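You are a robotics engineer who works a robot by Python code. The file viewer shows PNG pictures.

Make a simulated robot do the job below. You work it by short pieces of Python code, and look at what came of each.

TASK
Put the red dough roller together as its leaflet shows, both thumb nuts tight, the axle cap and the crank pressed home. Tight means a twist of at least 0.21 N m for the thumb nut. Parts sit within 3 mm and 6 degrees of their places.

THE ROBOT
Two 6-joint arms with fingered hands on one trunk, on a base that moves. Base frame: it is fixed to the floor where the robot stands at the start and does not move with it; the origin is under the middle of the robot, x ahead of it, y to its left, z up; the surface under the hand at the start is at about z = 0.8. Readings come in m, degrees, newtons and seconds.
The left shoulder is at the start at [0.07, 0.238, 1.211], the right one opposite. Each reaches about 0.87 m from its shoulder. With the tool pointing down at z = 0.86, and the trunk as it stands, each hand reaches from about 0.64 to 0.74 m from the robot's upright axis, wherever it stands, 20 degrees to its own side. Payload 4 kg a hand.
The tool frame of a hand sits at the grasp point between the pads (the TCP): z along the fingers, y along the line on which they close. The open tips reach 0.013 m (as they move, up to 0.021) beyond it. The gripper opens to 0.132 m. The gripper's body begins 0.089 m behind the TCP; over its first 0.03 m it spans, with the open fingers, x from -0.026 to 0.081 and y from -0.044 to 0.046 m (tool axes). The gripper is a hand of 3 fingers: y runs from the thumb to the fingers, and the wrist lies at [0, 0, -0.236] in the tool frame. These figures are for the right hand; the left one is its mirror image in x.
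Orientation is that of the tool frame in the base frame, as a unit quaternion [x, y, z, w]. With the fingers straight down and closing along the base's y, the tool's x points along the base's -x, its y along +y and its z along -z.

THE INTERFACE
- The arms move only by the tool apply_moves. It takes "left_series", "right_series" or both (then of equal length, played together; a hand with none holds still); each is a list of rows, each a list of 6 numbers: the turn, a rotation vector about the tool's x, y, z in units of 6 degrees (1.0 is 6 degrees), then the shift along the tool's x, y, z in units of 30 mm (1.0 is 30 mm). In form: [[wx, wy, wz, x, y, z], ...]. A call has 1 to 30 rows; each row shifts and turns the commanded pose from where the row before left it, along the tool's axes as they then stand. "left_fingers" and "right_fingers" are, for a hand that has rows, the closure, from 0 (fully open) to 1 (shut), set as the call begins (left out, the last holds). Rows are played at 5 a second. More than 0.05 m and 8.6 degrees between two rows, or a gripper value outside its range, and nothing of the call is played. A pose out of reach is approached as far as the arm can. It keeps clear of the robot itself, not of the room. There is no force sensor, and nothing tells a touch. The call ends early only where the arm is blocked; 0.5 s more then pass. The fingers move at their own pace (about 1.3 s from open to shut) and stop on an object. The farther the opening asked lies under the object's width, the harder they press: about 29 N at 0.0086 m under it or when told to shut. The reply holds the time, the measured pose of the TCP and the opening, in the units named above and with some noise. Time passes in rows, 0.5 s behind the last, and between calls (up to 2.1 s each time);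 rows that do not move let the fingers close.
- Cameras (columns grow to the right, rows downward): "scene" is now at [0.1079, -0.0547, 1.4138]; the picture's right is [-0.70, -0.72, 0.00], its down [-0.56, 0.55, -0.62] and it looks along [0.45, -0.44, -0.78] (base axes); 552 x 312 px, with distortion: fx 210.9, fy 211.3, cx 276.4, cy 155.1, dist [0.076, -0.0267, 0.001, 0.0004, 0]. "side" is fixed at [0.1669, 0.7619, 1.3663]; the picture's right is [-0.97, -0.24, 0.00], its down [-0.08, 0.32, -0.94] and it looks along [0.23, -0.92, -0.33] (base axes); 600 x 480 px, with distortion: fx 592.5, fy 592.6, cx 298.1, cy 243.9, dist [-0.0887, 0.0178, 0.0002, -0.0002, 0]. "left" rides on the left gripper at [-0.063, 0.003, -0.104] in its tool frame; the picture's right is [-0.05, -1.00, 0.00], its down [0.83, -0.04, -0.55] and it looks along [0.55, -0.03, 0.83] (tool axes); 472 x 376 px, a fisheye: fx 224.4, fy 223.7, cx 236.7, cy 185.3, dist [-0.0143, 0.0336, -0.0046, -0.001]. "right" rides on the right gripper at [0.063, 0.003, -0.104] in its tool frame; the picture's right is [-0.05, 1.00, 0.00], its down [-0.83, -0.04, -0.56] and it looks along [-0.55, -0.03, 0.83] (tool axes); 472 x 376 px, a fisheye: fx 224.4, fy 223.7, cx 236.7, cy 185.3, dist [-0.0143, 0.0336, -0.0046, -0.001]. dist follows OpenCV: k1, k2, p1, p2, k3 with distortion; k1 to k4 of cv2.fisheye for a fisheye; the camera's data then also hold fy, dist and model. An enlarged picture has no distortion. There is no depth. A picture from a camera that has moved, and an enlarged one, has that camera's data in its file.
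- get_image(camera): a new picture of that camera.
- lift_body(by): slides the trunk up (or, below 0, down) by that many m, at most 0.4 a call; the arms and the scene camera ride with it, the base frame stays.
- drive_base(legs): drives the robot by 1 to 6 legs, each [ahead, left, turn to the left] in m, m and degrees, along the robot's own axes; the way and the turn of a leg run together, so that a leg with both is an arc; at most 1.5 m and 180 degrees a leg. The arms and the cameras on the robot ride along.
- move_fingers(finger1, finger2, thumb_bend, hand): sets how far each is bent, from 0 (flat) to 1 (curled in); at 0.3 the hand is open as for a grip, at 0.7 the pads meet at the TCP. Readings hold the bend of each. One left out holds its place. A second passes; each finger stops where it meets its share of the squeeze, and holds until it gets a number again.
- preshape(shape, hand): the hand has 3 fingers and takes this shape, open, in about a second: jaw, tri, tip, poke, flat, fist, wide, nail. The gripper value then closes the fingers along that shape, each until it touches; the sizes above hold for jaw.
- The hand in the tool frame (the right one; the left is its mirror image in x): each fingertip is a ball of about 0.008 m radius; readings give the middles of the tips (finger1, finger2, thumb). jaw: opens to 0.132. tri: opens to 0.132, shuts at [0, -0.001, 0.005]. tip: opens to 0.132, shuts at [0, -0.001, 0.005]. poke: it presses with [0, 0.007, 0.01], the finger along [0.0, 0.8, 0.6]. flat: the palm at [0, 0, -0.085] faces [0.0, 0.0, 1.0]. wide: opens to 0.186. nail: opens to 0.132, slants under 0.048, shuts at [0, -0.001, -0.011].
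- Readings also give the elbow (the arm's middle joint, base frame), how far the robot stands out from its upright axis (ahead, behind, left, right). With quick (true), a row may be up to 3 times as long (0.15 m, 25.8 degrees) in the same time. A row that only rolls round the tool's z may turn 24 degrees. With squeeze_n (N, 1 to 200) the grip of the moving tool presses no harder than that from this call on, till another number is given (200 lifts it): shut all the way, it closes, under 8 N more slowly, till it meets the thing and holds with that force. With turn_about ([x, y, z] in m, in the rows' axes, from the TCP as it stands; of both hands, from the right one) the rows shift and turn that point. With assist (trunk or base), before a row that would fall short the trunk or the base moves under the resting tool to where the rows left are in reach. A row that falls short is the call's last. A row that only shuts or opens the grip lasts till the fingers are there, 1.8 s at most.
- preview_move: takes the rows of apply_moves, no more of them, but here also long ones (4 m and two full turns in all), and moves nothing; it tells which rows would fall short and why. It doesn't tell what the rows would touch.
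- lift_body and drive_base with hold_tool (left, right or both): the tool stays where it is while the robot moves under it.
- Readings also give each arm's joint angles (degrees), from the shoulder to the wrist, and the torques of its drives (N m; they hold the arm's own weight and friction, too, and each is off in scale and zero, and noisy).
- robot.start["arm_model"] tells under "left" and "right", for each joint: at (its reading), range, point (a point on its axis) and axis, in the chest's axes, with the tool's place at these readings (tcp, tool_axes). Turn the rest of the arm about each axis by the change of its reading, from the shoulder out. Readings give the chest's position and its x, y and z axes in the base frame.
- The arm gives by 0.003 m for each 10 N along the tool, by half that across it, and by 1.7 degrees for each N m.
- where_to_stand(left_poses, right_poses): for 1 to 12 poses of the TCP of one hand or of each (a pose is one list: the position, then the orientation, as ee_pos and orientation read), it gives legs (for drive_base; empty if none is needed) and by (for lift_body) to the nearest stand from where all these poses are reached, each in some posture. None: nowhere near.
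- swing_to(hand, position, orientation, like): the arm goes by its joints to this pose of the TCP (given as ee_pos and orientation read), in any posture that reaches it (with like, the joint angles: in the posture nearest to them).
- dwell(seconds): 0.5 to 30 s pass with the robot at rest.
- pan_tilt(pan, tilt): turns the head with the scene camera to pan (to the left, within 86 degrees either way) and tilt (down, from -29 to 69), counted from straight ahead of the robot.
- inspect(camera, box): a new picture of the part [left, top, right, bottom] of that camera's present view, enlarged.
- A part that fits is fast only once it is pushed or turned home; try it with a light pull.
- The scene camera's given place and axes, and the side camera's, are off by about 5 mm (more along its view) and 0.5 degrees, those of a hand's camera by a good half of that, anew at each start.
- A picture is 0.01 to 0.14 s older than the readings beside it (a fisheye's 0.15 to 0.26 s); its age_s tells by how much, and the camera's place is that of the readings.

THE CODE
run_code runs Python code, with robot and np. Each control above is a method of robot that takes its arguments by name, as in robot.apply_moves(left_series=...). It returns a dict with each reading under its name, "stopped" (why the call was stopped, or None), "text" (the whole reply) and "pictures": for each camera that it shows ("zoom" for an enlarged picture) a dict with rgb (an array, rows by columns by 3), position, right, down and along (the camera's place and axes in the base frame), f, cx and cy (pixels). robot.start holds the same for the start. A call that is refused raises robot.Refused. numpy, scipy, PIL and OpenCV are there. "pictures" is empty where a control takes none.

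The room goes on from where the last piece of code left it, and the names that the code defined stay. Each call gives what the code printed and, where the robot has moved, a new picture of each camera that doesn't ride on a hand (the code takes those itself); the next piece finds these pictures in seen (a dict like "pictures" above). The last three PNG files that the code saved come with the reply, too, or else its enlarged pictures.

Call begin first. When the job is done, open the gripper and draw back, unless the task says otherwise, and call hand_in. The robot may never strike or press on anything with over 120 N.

Request:
begin()

```text
The code runs in /workdir/runs/start0.
time: 0.0
left_ee_pos: [0.4112, 0.3603, 1.0818]
left_orientation: [-0.001, 1.0, 0.0, 0.0]
left_gripper_width: 0.1317
left_shape: jaw
left_bend: [0.3, 0.3, 0.3]
left_fingertips: [[-0.0125, 0.0738, 0.0048], [0.0122, 0.0735, 0.0056], [0.0002, -0.0749, 0.004]]
left_joint angles: [-7.7, 140.9, 0.0, 118.5, -45.6, 61.0, -69.9]
left_joint torques: [7.8, 6.91, -0.08, -3.92, 0.0, 0.02, -0.03]
left_elbow: [0.1312, 0.4404, 1.4535]
right_ee_pos: [0.273, -0.3562, 1.1618]
right_orientation: [0.0, 1.0, 0.0, 0.0]
right_gripper_width: 0.1318
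right_shape: jaw
right_bend: [0.3, 0.3, 0.3]
right_fingertips: [[0.0126, 0.0739, 0.0055], [-0.0124, 0.0737, 0.0055], [0.0002, -0.0753, 0.0044]]
right_joint angles: [40.9, 95.2, 0.0, 135.0, -56.0, 114.5, 140.6]
right_joint torques: [3.18, 8.13, 0.35, -3.55, -0.12, -0.18, 0.02]
right_elbow: [0.0723, -0.5565, 1.2547]
trunk travel left (down, up): [-0.656, 0.284]
robot x, y, heading: [0.0011, -0.0001, 0.0]
stands out: [0.498, 0.235, 0.515, 0.629]
chest position: [0.0015, -0.0004, 1.2096]
chest axes: [[1.0, 0.0, -0.0015], [0.0, 1.0, 0.0003], [0.0015, -0.0003, 1.0]]
head pan, tilt: [-44.3, 51.4]
at 0 s; pictures: scene, side
```

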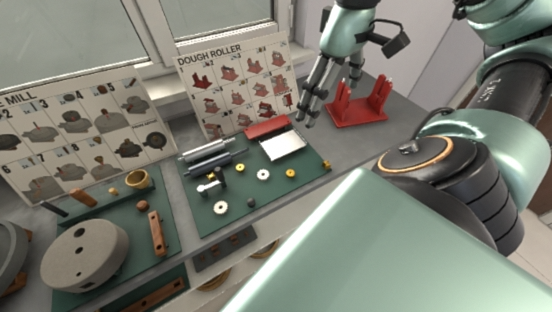

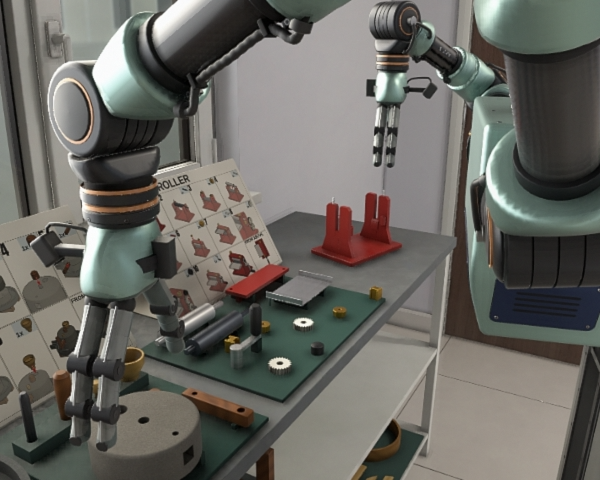

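```python
from PIL import Image
import json
def save(p,name):
    Image.fromarray(p['rgb']).save(name)
r=robot.inspect(camera='scene',box=[170,25,310,145])
print(r['text'])
p=r['pictures']['zoom']; print({k:(v if k!='rgb' else v.shape) for k,v in p.items()})
save(p,'a.png')
r=robot.inspect(camera='scene',box=[165,105,345,245])
save(r['pictures']['zoom'],'b.png')
r=robot.inspect(camera='side',box=[140,180,420,400])
save(r['pictures']['zoom'],'c.png')
print(robot.start.keys())
print(robot.start['arm_model'])
```

```text
2.69 times; it has an f, cx and cy of its own
{'position': array([ 0.1079, -0.0547,  1.4138]), 'right': array([-0.6985, -0.7157,  0.0009]), 'down': array([-0.5601,  0.5459, -0.6231]), 'along': array([ 0.4454, -0.4357, -0.7822]), 'f': 567.6, 'cx': 371.6, 'cy': 341.3, 'age_s': 0.024, 'rgb': (315, 552, 3)}
dict_keys(['stopped', 'text', 'time', 'left_ee_pos', 'left_orientation', 'left_gripper_width', 'left_shape', 'left_bend', 'left_fingertips', 'left_joint angles', 'left_joint torques', 'left_elbow', 'right_ee_pos', 'right_orientation', 'right_gripper_width', 'right_shape', 'right_bend', 'right_fingertips', 'right_joint angles', 'right_joint torques', 'right_elbow', 'trunk travel left (down, up)', 'robot x, y, heading', 'stands out', 'chest position', 'chest axes', 'head pan, tilt', 'pictures', 'arm_model'])
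{'left': {'at': [-7.72, 140.89, 0.0, 118.46, -45.61, 60.98, -69.9], 'range': [[-66.0, 170.0], [-23.0, 147.0], [0.0, 0.0], [2.0, 144.0], [-164.0, 164.0], [-115.0, 115.0], [-172.0, 172.0]], 'point': [[0.0682, 0.1682, 0.0005], [0.0682, 0.238, 0.0005], [0.0781, 0.2987, 0.0744], [0.1309, 0.4402, 0.243], [0.2308, 0.4265, 0.2125], [0.4071, 0.362, 0.1089], [0.4072, 0.3619, 0.0539]], 'axis': [[0.0, -1.0, 0.0003], [0.9911, 0.0, -0.1329], [0.0, 0.0, 0.0], [-0.0838, 0.7758, -0.6254], [-0.8222, 0.3007, 0.4833], [0.3437, 0.9391, 0.0003], [-0.0021, 0.0004, 1.0]], 'slides': [False, False, False, False, False, False, False], 'tcp': [0.4076, 0.3619, -0.1275], 'tool_axes': [[-1.0, 0.0001, -0.0021], [0.0001, 1.0, -0.0004], [0.0021, -0.0004, -1.0]]}, 'right': {'at': [40.9, 95.15, 0.0, 134.98, -55.98, 114.49, 140.64], 'range': [[-66.0, 170.0], [-23.0, 147.0], [0.0, 0.0], [2.0, 144.0], [-164.0, 164.0], [-115.0, 115.0], [-172.0, 172.0]], 'point': [[0.0682, -0.1676, 0.0006], [0.0682, -0.2374, 0.0006], [0.0625, -0.3331, 0.0071], [0.0719, -0.5566, 0.042], [0.1447, -0.5066, 0.0993], [0.2682, -0.3555, 0.1885], [0.2684, -0.3556, 0.1335]], 'axis': [[0.0, -1.0, 0.0003], [-0.7549, -0.0002, -0.6558], [0.0, 0.0, 0.0], [-0.6532, 0.09, 0.7518], [0.5756, 0.7041, 0.4158], [-0.7732, 0.6341, -0.0034], [0.0035, -0.0011, -1.0]], 'slides': [False, False, False, False, False, False, False], 'tcp': [0.269, -0.3558, -0.0478], 'tool_axes': [[-1.0, -0.0002, -0.0035], [-0.0002, 1.0, -0.0011], [0.0035, -0.0011, -1.0]]}}
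at 0 s; pictures: a.png, b.png, c.png
```

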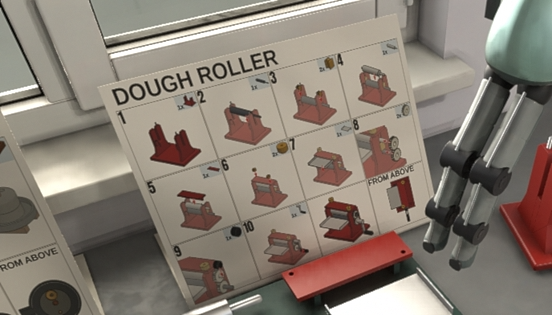

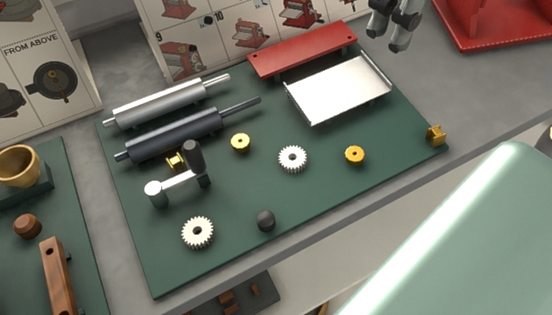

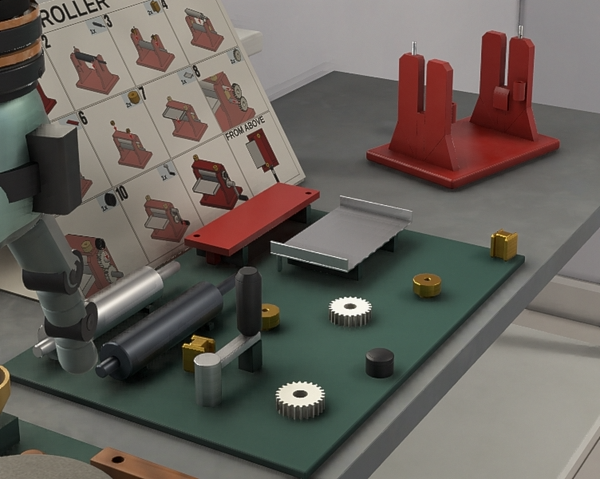

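```python
def zoom(cam,box,name,scale=2):
    r=robot.inspect(camera=cam,box=box)
    p=r['pictures']['zoom']
    im=Image.fromarray(p['rgb'])
    if scale!=1: im=im.resize((int(im.width*scale),int(im.height*scale)),Image.LANCZOS)
    im.save(name)
    return p
zoom('scene',[178,45,248,95],'a.png')
zoom('scene',[232,35,302,85],'b.png')
zoom('scene',[195,85,305,143],'c.png')
```

```text
at 0 s; pictures: a.png, b.png, c.png
```

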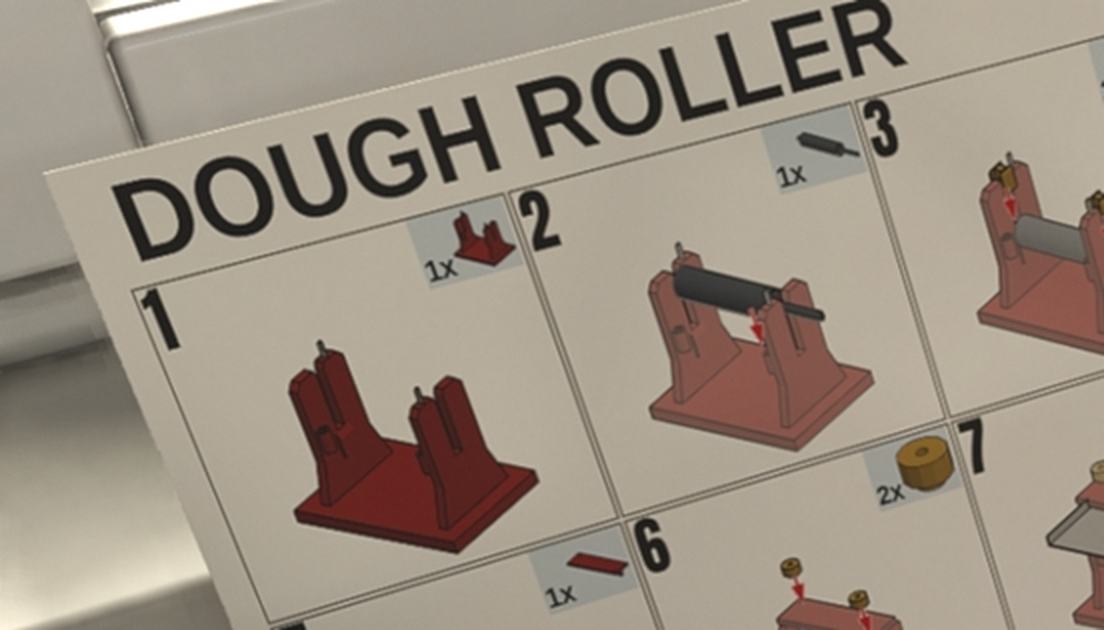

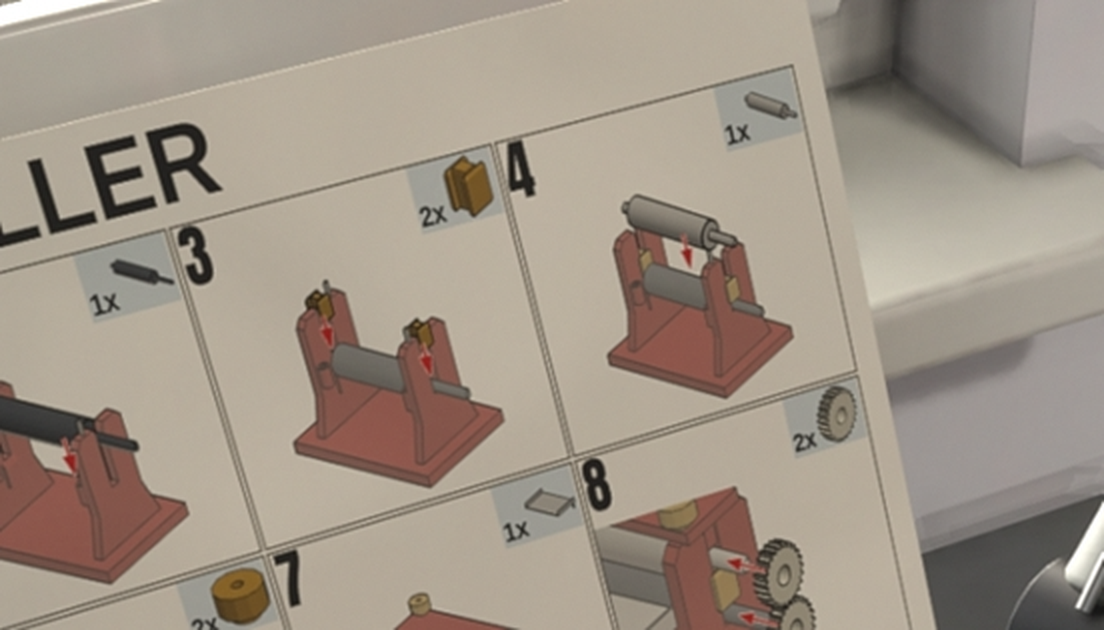

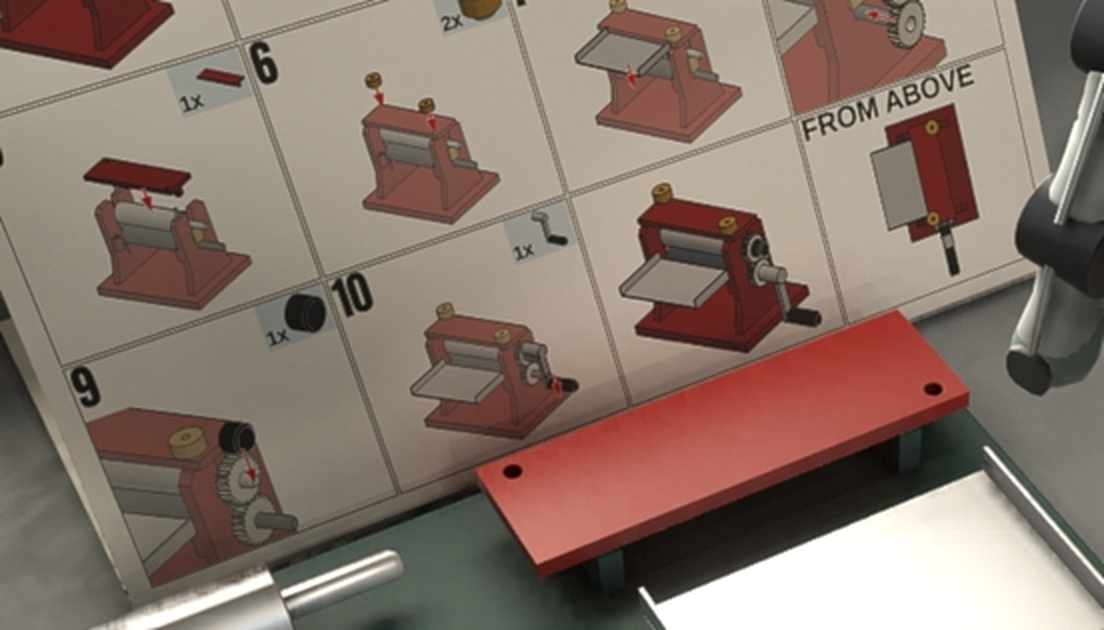

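```python
zoom('scene',[195,85,241,111],'a.png')
zoom('scene',[240,72,286,98],'b.png')
zoom('scene',[250,96,296,122],'c.png')
```

```text
at 0 s; pictures: a.png, b.png, c.png
```

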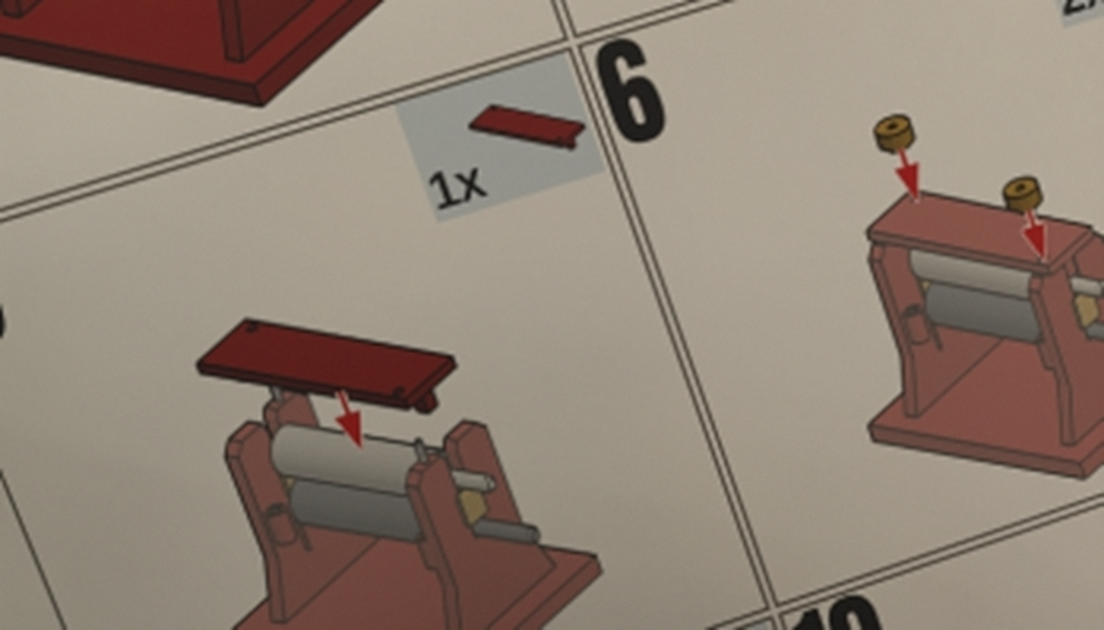

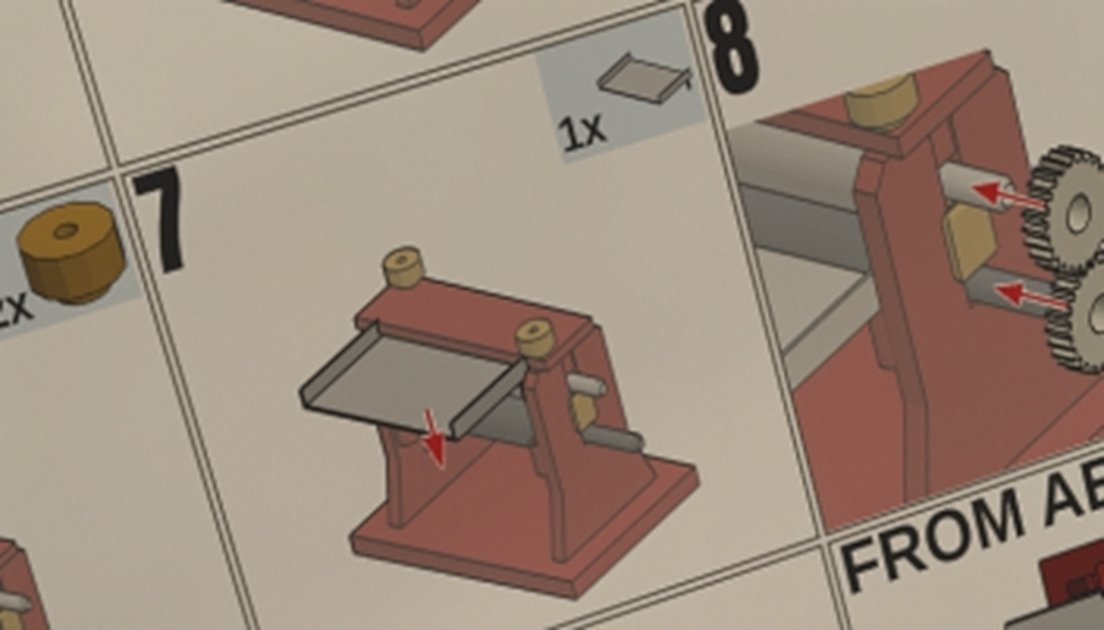

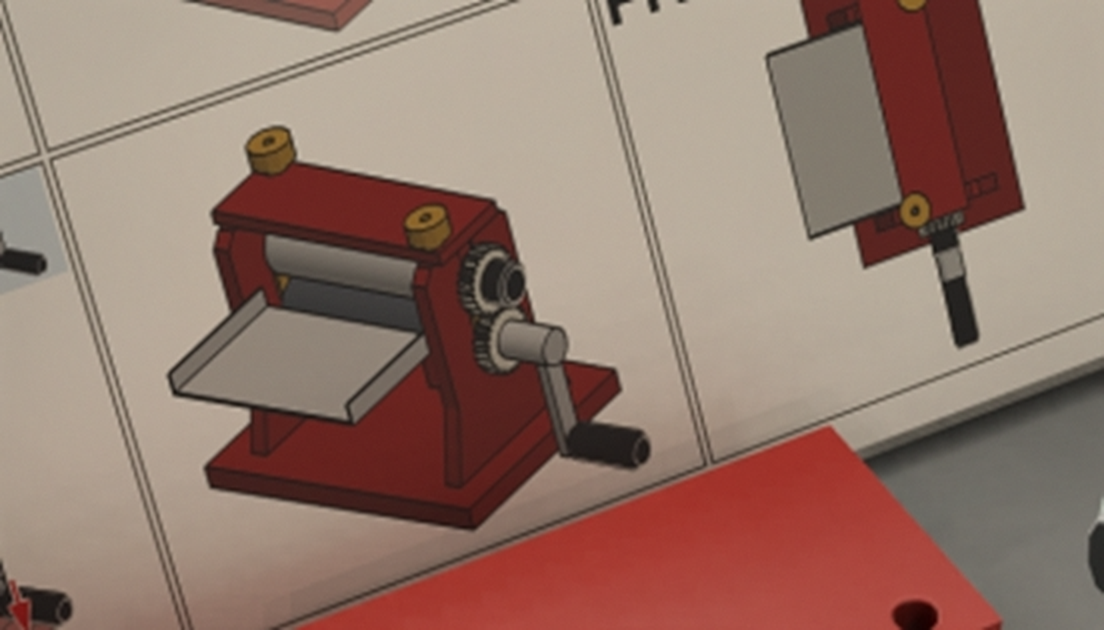

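```python
zoom('scene',[198,112,244,138],'a.png')
zoom('scene',[220,104,266,130],'b.png')
zoom('scene',[255,70,301,96],'c.png')
```

```text
at 0 s; pictures: a.png, b.png, c.png
```

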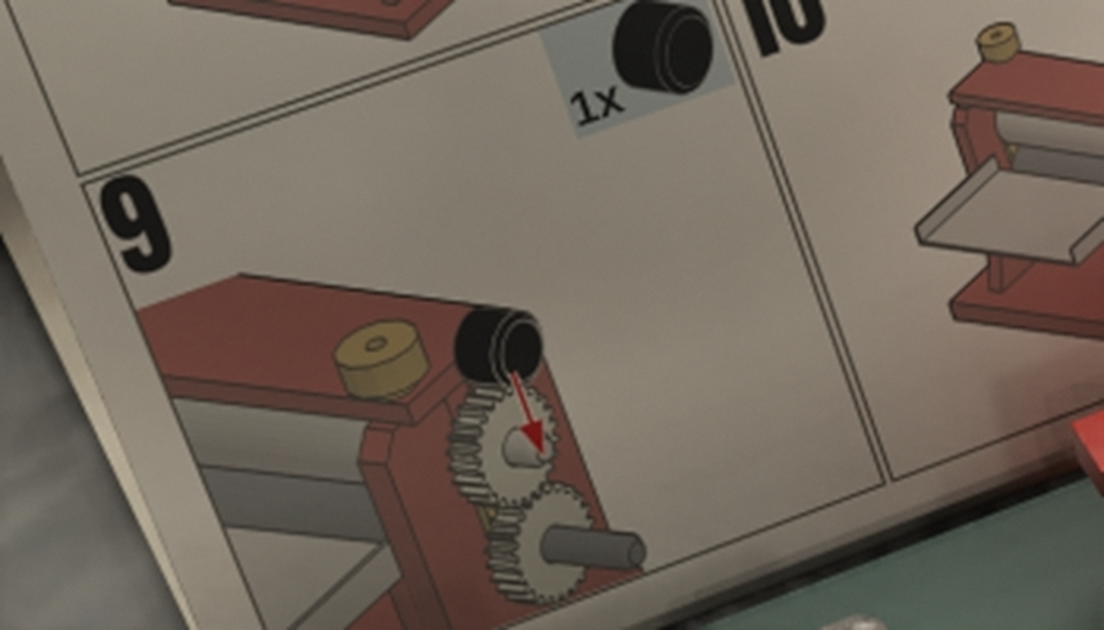

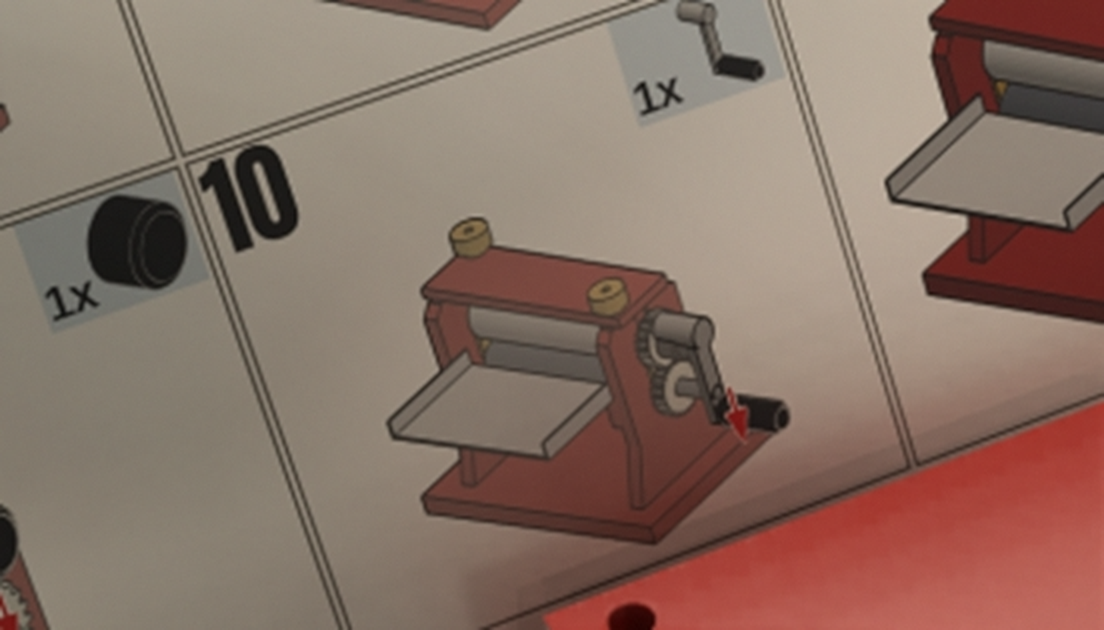

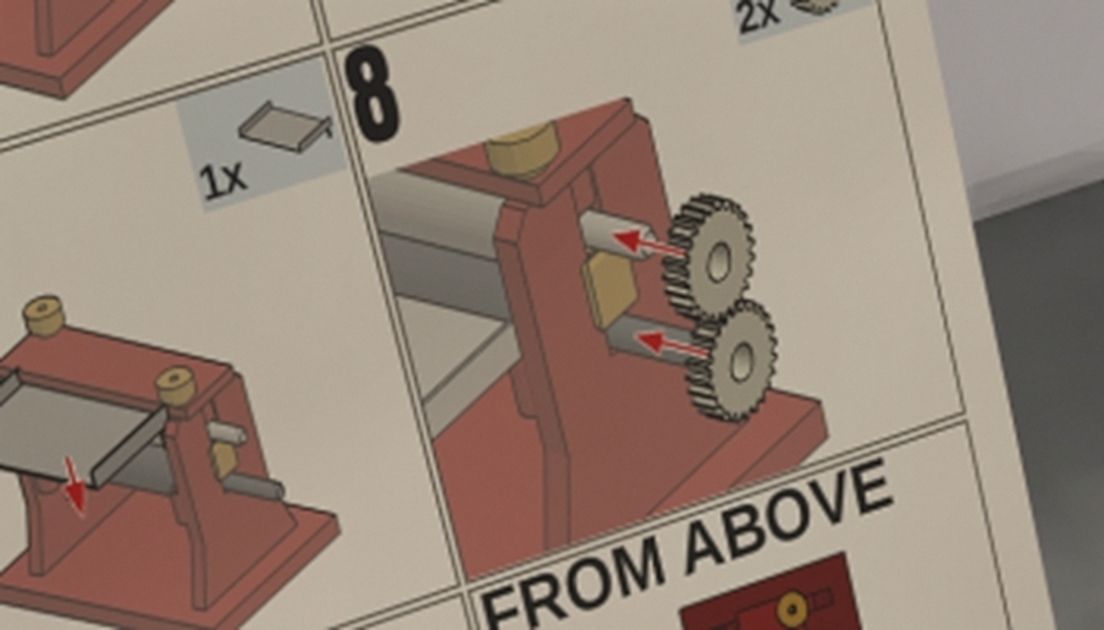

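```python
import time, cv2
from scipy.spatial.transform import Rotation as Rot
np.set_printoptions(precision=4,suppress=True,linewidth=150)
p=zoom('scene',[315,65,405,135],'a.png')
print({k:v for k,v in p.items() if k!='rgb'})
p=zoom('side',[305,183,410,273],'b.png')
print({k:v for k,v in p.items() if k!='rgb'})
r=robot.get_image(camera='right'); p=r['pictures']['right']; print({k:v for k,v in p.items() if k!='rgb'})
Image.fromarray(p['rgb']).resize((944,752),Image.LANCZOS).save('c.png')
print(r['text'])
```

```text
{'position': array([ 0.1079, -0.0547,  1.4138]), 'right': array([-0.6985, -0.7157,  0.0009]), 'down': array([-0.5601,  0.5459, -0.6231]), 'along': array([ 0.4454, -0.4357, -0.7822]), 'f': 959.7, 'cx': -96.3, 'cy': 403.9, 'age_s': 0.024}
{'position': array([0.1669, 0.7619, 1.3663]), 'right': array([-0.9698, -0.2441,  0.    ]), 'down': array([-0.0802,  0.3186, -0.9445]), 'along': array([ 0.2305, -0.9159, -0.3286]), 'f': 3139.9, 'cx': -16.1, 'cy': 324.0, 'age_s': 0.044}
{'position': array([ 0.2102, -0.3535,  1.265 ]), 'right': array([ 0.0529,  0.9986, -0.0004]), 'down': array([ 0.8307, -0.0437,  0.555 ]), 'along': array([ 0.5542, -0.0296, -0.8319]), 'f': 224.4, 'cx': 236.7, 'cy': 185.3, 'fy': 223.7, 'dist': array([-0.0143,  0.0336, -0.0046, -0.001 ]), 'model': 'fisheye', 'age_s': 0.185}
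taken
at 0 s; pictures: a.png, b.png, c.png
```

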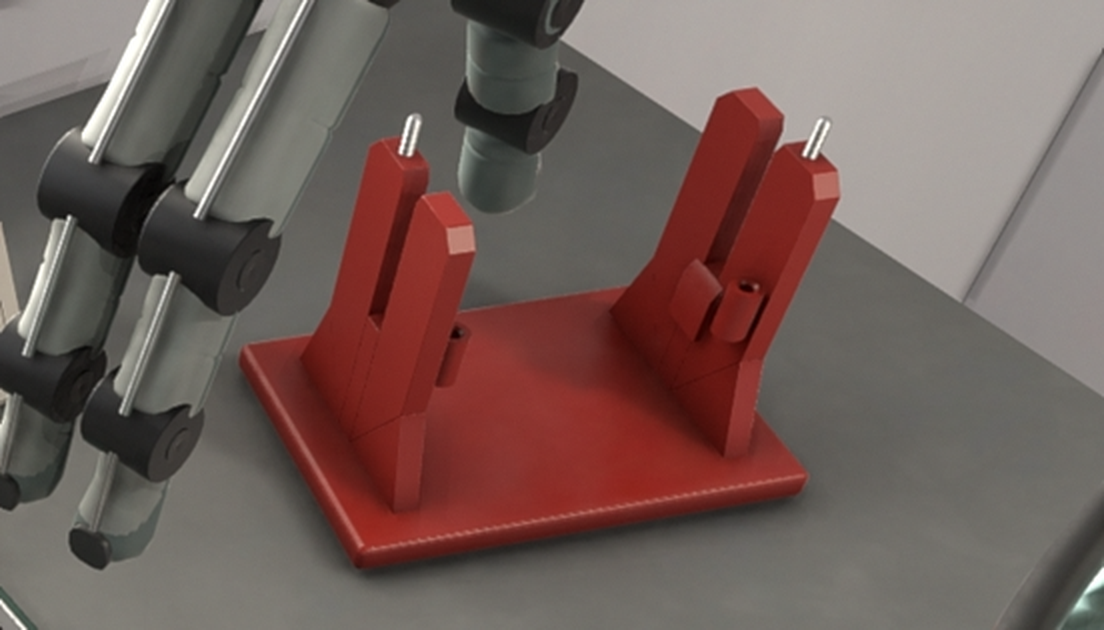

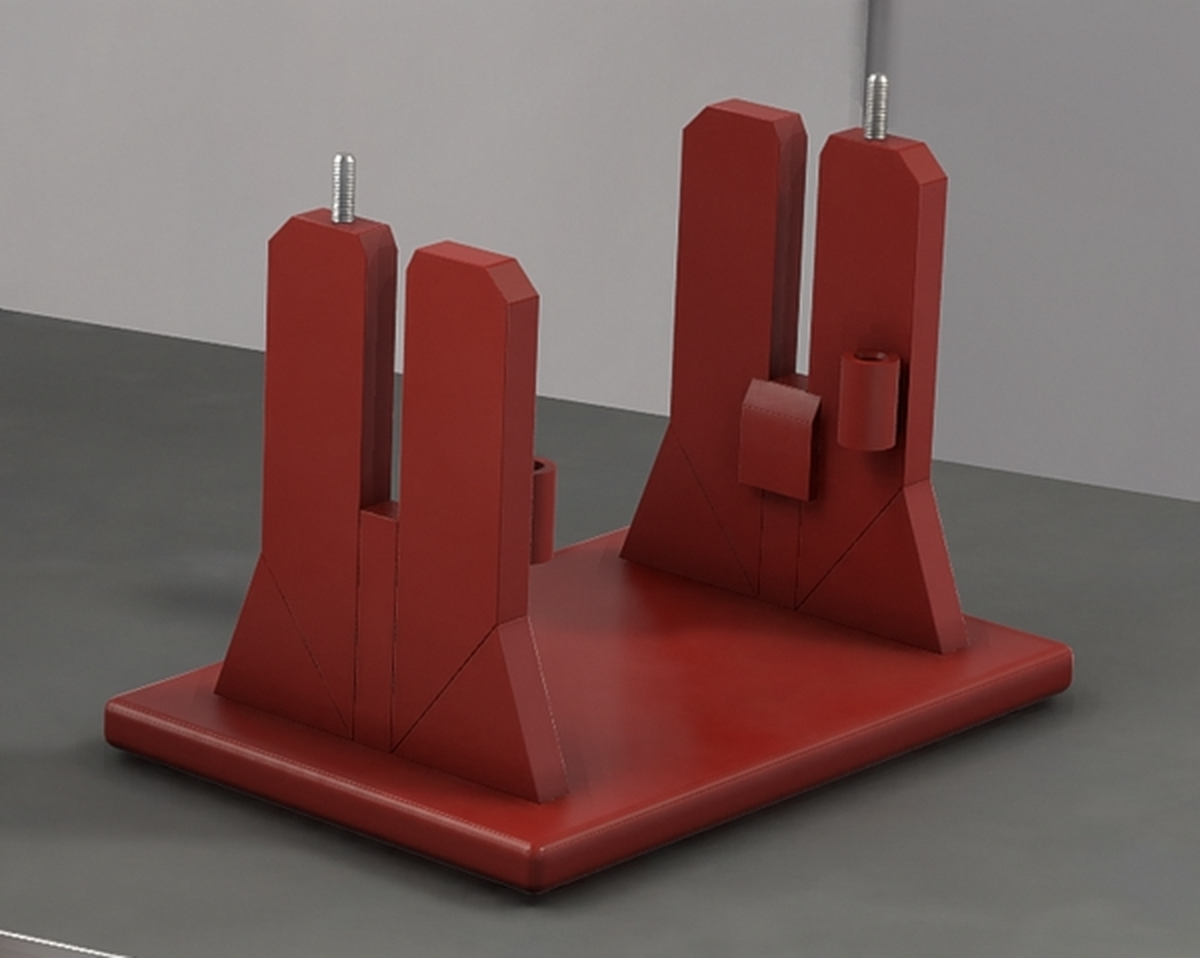

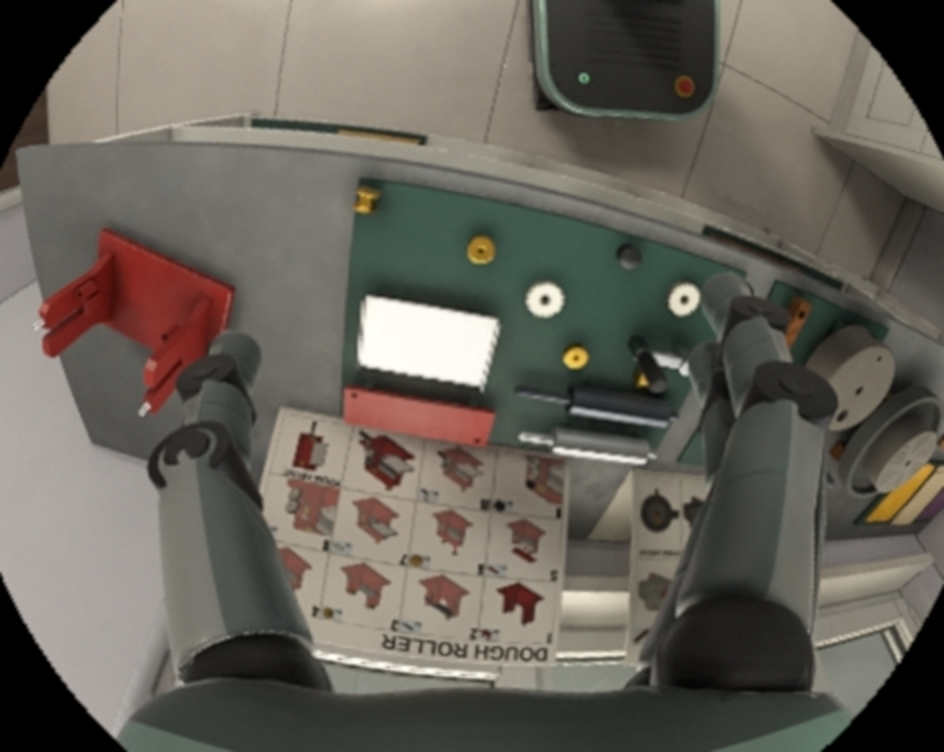

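```python
PIC={}
def zoom(cam,box,name,scale=2,key=None):
    r=robot.inspect(camera=cam,box=[int(round(b)) for b in box])
    p=dict(r['pictures']['zoom'])
    im=Image.fromarray(p['rgb'])
    if scale!=1: im=im.resize((int(im.width*scale),int(im.height*scale)),Image.LANCZOS)
    p['s']=scale
    if name: im.save(name)
    if key: PIC[key]=p
    return p
def ray(p,u,v):
    # u,v in displayed px
    s=p.get('s',1); u=(u+0.5)/s-0.5; v=(v+0.5)/s-0.5
    x=(u-p['cx'])/p['f']; y=(v-p['cy'])/p.get('fy',p['f'])
    if 'dist' in p:
        pts=np.array([[[x,y]]],float)
        if p.get('model')=='fisheye':
            x,y=cv2.fisheye.undistortPoints(pts,np.eye(3),np.array(p['dist'],float))[0,0]
        else:
            x,y=cv2.undistortPoints(pts,np.eye(3),np.array(p['dist'],float))[0,0]
    d=x*np.array(p['right'])+y*np.array(p['down'])+np.array(p['along'])
    return np.array(p['position'],float),d/np.linalg.norm(d)
def proj(p,X):
    X=np.atleast_2d(np.array(X,float))-np.array(p['position'])
    c=np.stack([X@np.array(p['right']),X@np.array(p['down']),X@np.array(p['along'])],1)
    x=c[:,0]/c[:,2]; y=c[:,1]/c[:,2]
    if 'dist' in p:
        d=np.array(p['dist'],float)
        if p.get('model')=='fisheye':
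            rr=np.hypot(c[:,0],c[:,1]); th=np.arctan2(rr,c[:,2])
            td=th*(1+d[0]*th**2+d[1]*th**4+d[2]*th**6+d[3]*th**8)
            x=c[:,0]/np.maximum(rr,1e-9)*td; y=c[:,1]/np.maximum(rr,1e-9)*td
        else:
            r2=x*x+y*y; k=1+d[0]*r2+d[1]*r2**2+d[4]*r2**3
            x,y=x*k+2*d[2]*x*y+d[3]*(r2+2*x*x), y*k+d[2]*(r2+2*y*y)+2*d[3]*x*y
    u=x*p['f']+p['cx']; v=y*p.get('fy',p['f'])+p['cy']
    s=p.get('s',1)
    return np.stack([(u+0.5)*s-0.5,(v+0.5)*s-0.5],1)
def tri(obs):
    A=np.zeros((3,3)); b=np.zeros(3); rs=[ray(p,u,v) for p,u,v in obs]
    for o,d in rs:
        M=np.eye(3)-np.outer(d,d); A+=M; b+=M@o
    X=np.linalg.solve(A,b)
    return X,[round(float(np.linalg.norm((np.eye(3)-np.outer(d,d))@(X-o)))*1000,1) for o,d in rs]
def onz(p,u,v,z):
    o,d=ray(p,u,v); return o+d*(z-o[2])/d[2]
A=zoom('scene',[315,65,405,135],None,key='s0'); B=zoom('side',[305,183,410,273],None,key='d0')
for n,a,b in [('stud near',(415,115),(344,154)),('stud far',(825,118),(877,75)),('front',(360,552),(535,848)),('left',(243,350),(108,703)),('right',(805,477),(1070,648)),('sockfar',(749,287),(871,355)),('studnearbase',(407,154),(343,221)),('studfarbase',(812,157),(875,139))]:
    print(n,tri([(A,*a),(B,*b)]))
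A=zoom('scene',[170,125,255,215],'a.png',key='s1'); B=zoom('side',[170,285,310,390],'b.png',key='d1')
A=zoom('scene',[235,110,335,190],'c.png',key='s2')
```

```text
stud near (array([ 0.4495, -0.7441,  0.9663]), [1.1, 1.1])
stud far (array([ 0.3302, -0.8707,  0.9633]), [1.1, 1.1])
front (array([ 0.3831, -0.6695,  0.8128]), [0.5, 0.5])
left (array([ 0.5082, -0.7464,  0.8128]), [0.8, 0.8])
right (array([ 0.2689, -0.8634,  0.8093]), [0.3, 0.3])
sockfar (array([ 0.3256, -0.8529,  0.8908]), [0.1, 0.1])
studnearbase (array([ 0.4492, -0.745 ,  0.9483]), [0.5, 0.5])
studfarbase (array([ 0.3295, -0.8727,  0.9449]), [0.4, 0.4])
at 0 s; pictures: a.png, b.png, c.png
```

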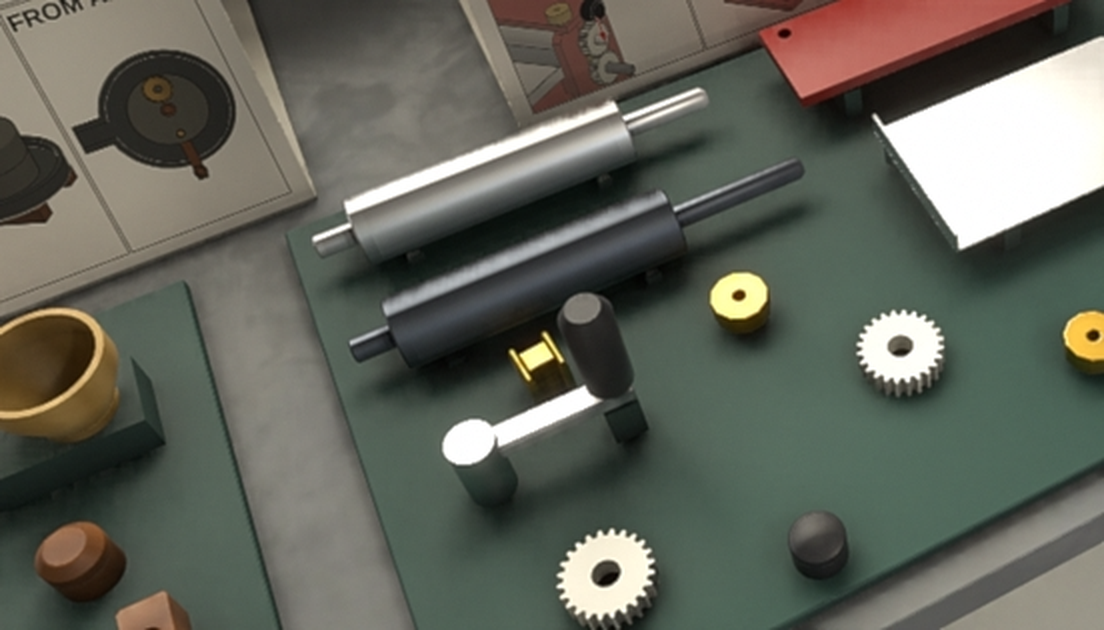

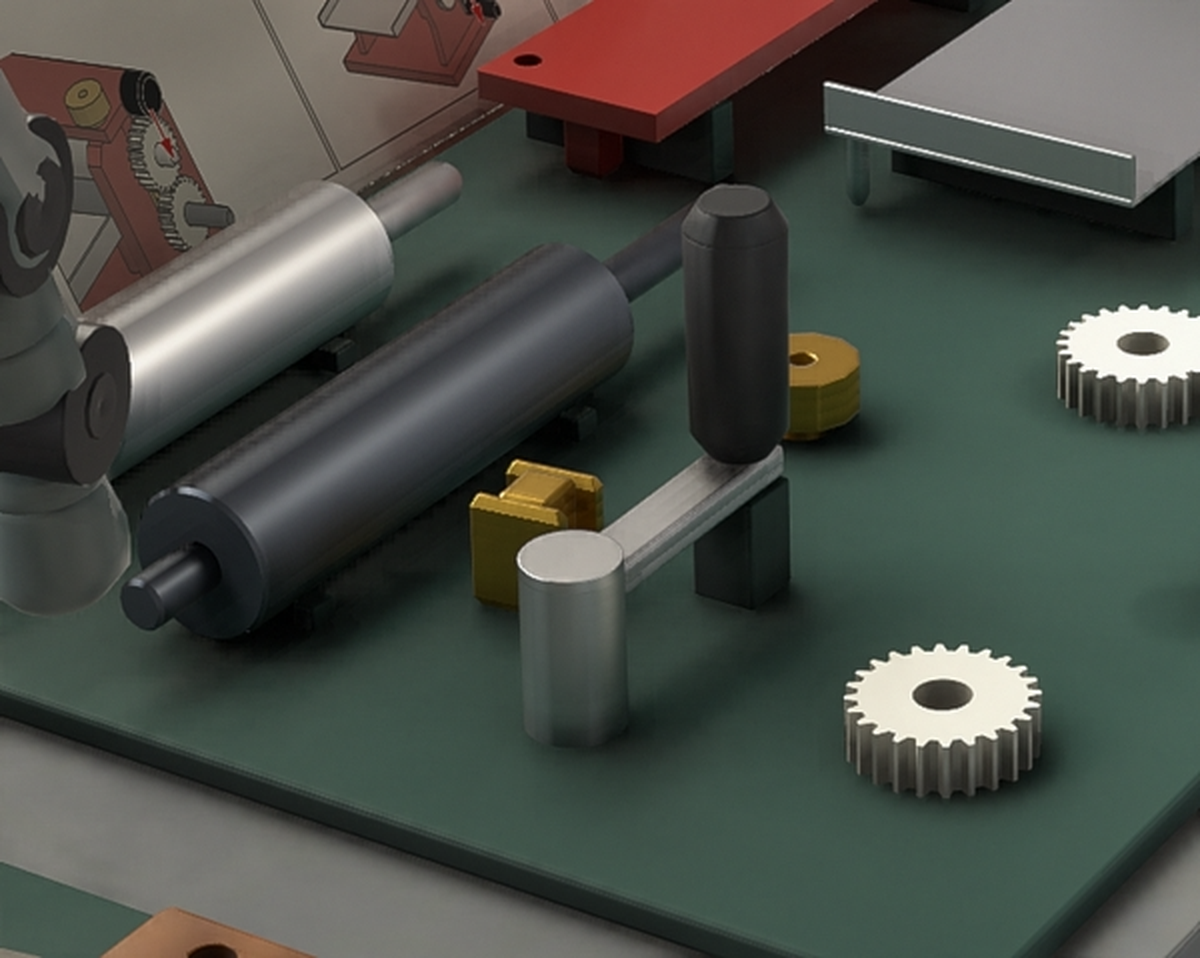

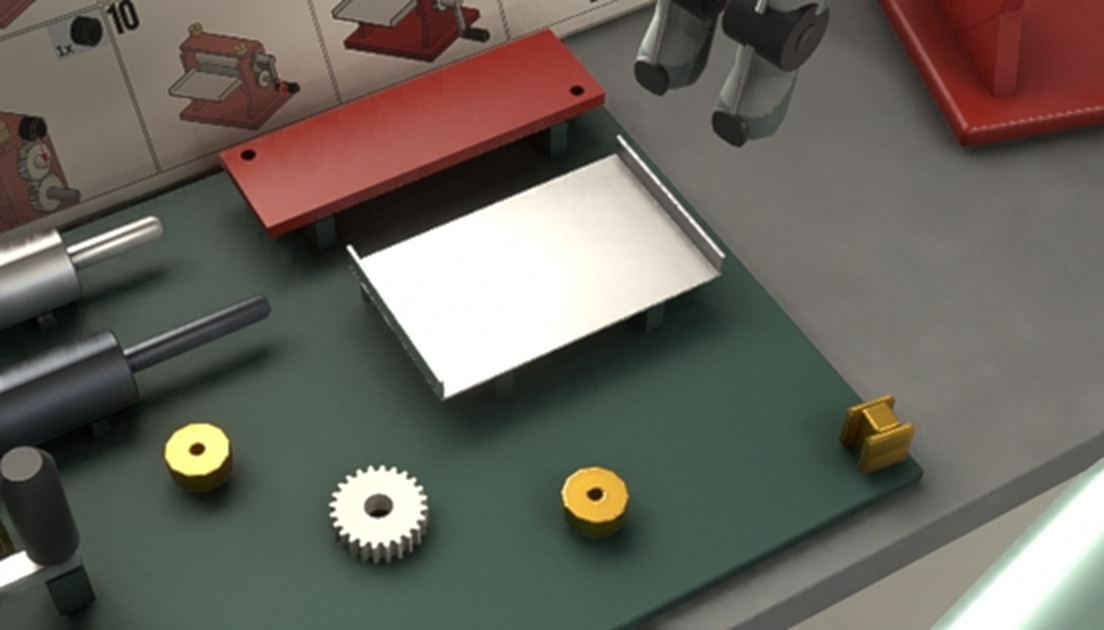

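```python
ims=[]
for pan,tilt in [(0,55),(-86,45),(60,45),(-60,69)]:
    r=robot.pan_tilt(pan=pan,tilt=tilt)
    if not r['pictures'] or 'scene' not in r['pictures']: r=robot.get_image(camera='scene')
    p=dict(r['pictures']['scene']); PIC[f'room{pan}']=p
    ims.append(p['rgb']); print({k:v for k,v in p.items() if k!='rgb'})
m=np.vstack([np.hstack(ims[:2]),np.hstack(ims[2:])])
Image.fromarray(m).resize((m.shape[1]*3//2,m.shape[0]*3//2),Image.LANCZOS).save('a.png')
print(r['text'])
```

```text
{'position': array([ 0.1263, -0.0003,  1.409 ]), 'right': array([ 0.0009, -1.    , -0.0003]), 'down': array([-0.8198, -0.0005, -0.5727]), 'along': array([ 0.5727,  0.0007, -0.8198]), 'f': 210.9, 'cx': 276.4, 'cy': 155.1, 'fy': 211.3, 'dist': array([ 0.076 , -0.0267,  0.001 ,  0.0004,  0.    ]), 'model': 'radial', 'age_s': 0.039}
{'position': array([ 0.058 , -0.084 ,  1.4229]), 'right': array([-0.9975, -0.0701,  0.0015]), 'down': array([-0.0506,  0.7055, -0.7069]), 'along': array([ 0.0485, -0.7052, -0.7073]), 'f': 210.9, 'cx': 276.4, 'cy': 155.1, 'fy': 211.3, 'dist': array([ 0.076 , -0.0267,  0.001 ,  0.0004,  0.    ]), 'model': 'radial', 'age_s': 0.034}
{'position': array([0.0939, 0.0724, 1.4229]), 'right': array([ 0.8667, -0.4989, -0.0014]), 'down': array([-0.3538, -0.6126, -0.7068]), 'along': array([ 0.3518,  0.6131, -0.7074]), 'f': 210.9, 'cx': 276.4, 'cy': 155.1, 'fy': 211.3, 'dist': array([ 0.076 , -0.0267,  0.001 ,  0.0004,  0.    ]), 'model': 'radial', 'age_s': 0.026}
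{'position': array([ 0.0807, -0.0499,  1.3932]), 'right': array([-0.8658, -0.5004,  0.0012]), 'down': array([-0.4668,  0.8067, -0.3624]), 'along': array([ 0.1804, -0.3143, -0.932 ]), 'f': 210.9, 'cx': 276.4, 'cy': 155.1, 'fy': 211.3, 'dist': array([ 0.076 , -0.0267,  0.001 ,  0.0004,  0.    ]), 'model': 'radial', 'age_s': 0.019}
taken
at 9 s; pictures: scene, side, a.png
```

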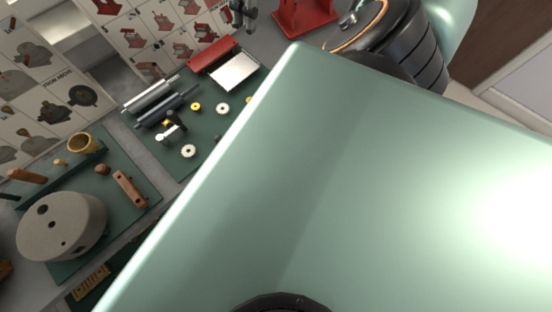

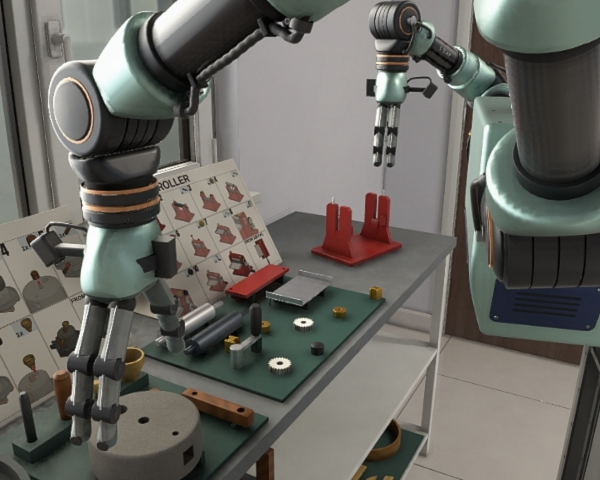

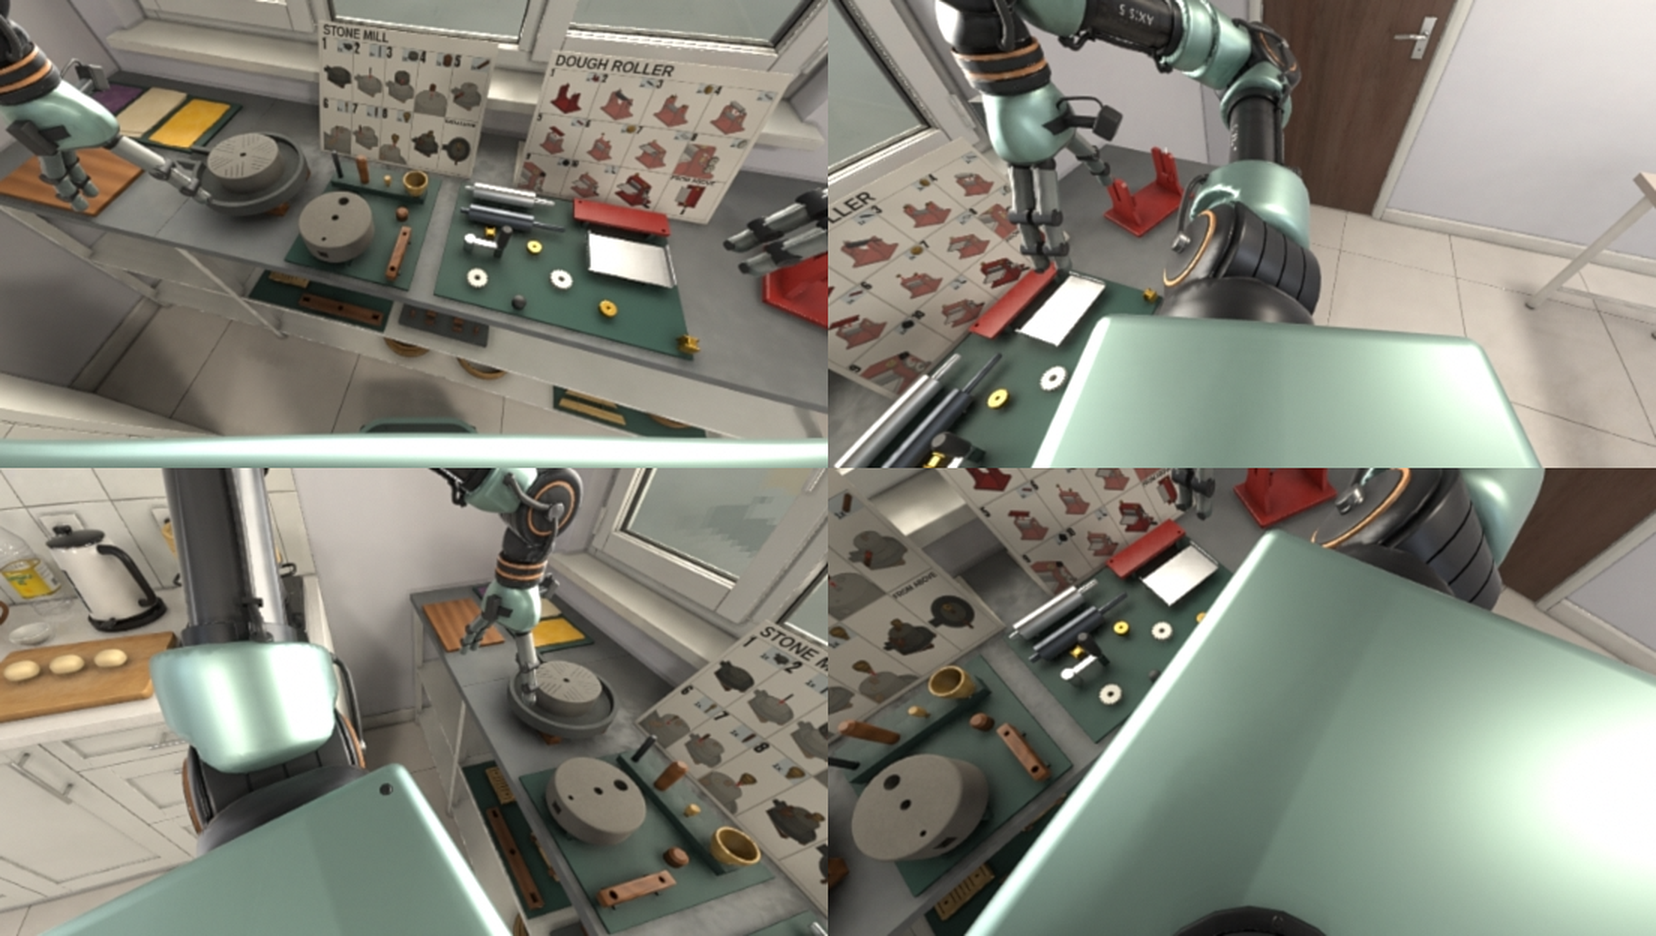

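```python
S=dict(robot.start['pictures']['side']); S0=dict(robot.start['pictures']['scene'])
print('table RF',onz(S,456,238,0.8),'RB',onz(S,297,212,0.8),'front edge',onz(S,228,480,0.8), onz(S,330,370,0.8))
print('wall floor',onz(S,447,335,0),onz(S,585,364,0), 'table leg',onz(S,425,478,0))
P=PIC['room-86']
for u,v in [(1383,218),(1655,300),(1535,303),(1310,200)]: print('floor',onz(P,(u-828)/1.5,v/1.5,0))
P=PIC['room0']
for n,u,v in [('matFL',434,294),('matFR',694,360),('matBL',450,182),('leafR',712,225),('leafL',512,187)]: print(n,onz(P,u/1.5,v/1.5,0.803))
for u,v in [(0,215),(400,297),(828,405)]: print('edge',onz(P,u/1.5,v/1.5,0.8))
P=PIC['room60']
for u,v in [(0,760),(150,725),(300,690)]: print('counter',onz(P,u/1.5,(v-468)/1.5,0.9))
A=PIC['s1'];B=PIC['d1']
for n,a,b in [('gear1',(606,573),(942,694)),('gear2',(900,346),(1143,343)),('nut1',(739,295),(801,358)),('crankhub',(470,442),(571,556)),('crankgrip',(583,309),(734,202)),('darkshort',(355,352),(143,602)),('bridgehole',(785,33),(527,60)),('spacer',(538,354),(536,486)),('silverlong',(704,97),(448,180))]:
    print(n,tri([(A,*a),(B,*b)]))
```

```text
table RF [ 0.1157 -0.9853  0.8   ] RB [ 0.6494 -1.1396  0.8   ] front edge [0.4175 0.158  0.8   ] [ 0.3387 -0.1574  0.8   ]
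wall floor [ 0.0876 -1.909   0.    ] [-0.5296 -1.7661 -0.    ] table leg [ 0.1414 -0.8602  0.    ]
floor [-0.7559 -1.705   0.    ]
floor [-1.9478 -1.1774  0.    ]
floor [-1.3452 -1.1118  0.    ]
floor [-0.2962 -1.8614  0.    ]
matFL [ 0.3964 -0.0397  0.803 ]
matFR [ 0.2776 -0.4917  0.803 ]
matBL [ 0.7115 -0.0925  0.803 ]
leafR [ 0.572  -0.6758  0.803 ]
leafL [ 0.693  -0.2504  0.803 ]
edge [0.6023 0.9627 0.8   ]
edge [0.3911 0.03   0.8   ]
edge [ 0.2091 -0.6779  0.8   ]
counter [-0.4037  0.7818  0.9   ]
counter [-0.1633  0.7417  0.9   ]
counter [0.134  0.6944 0.9   ]
gear1 (array([ 0.4235, -0.1283,  0.8179]), [1.5, 1.5])
gear2 (array([ 0.4215, -0.2969,  0.8178]), [1.1, 1.1])
nut1 (array([ 0.4952, -0.2583,  0.8235]), [1.1, 1.1])
crankhub (array([ 0.5011, -0.118 ,  0.8454]), [1.4, 1.4])
crankgrip (array([ 0.4846, -0.1802,  0.9008]), [0.9, 0.9])
darkshort (array([ 0.594 , -0.1074,  0.8271]), [1.9, 1.9])
bridgehole (array([ 0.6092, -0.3821,  0.8357]), [0.9, 0.9])
spacer (array([ 0.5277, -0.1672,  0.8329]), [1.1, 1.1])
silverlong (array([ 0.6096, -0.3249,  0.8267]), [1.0, 1.0])
at 9 s; pictures: none, as the robot has not moved
```

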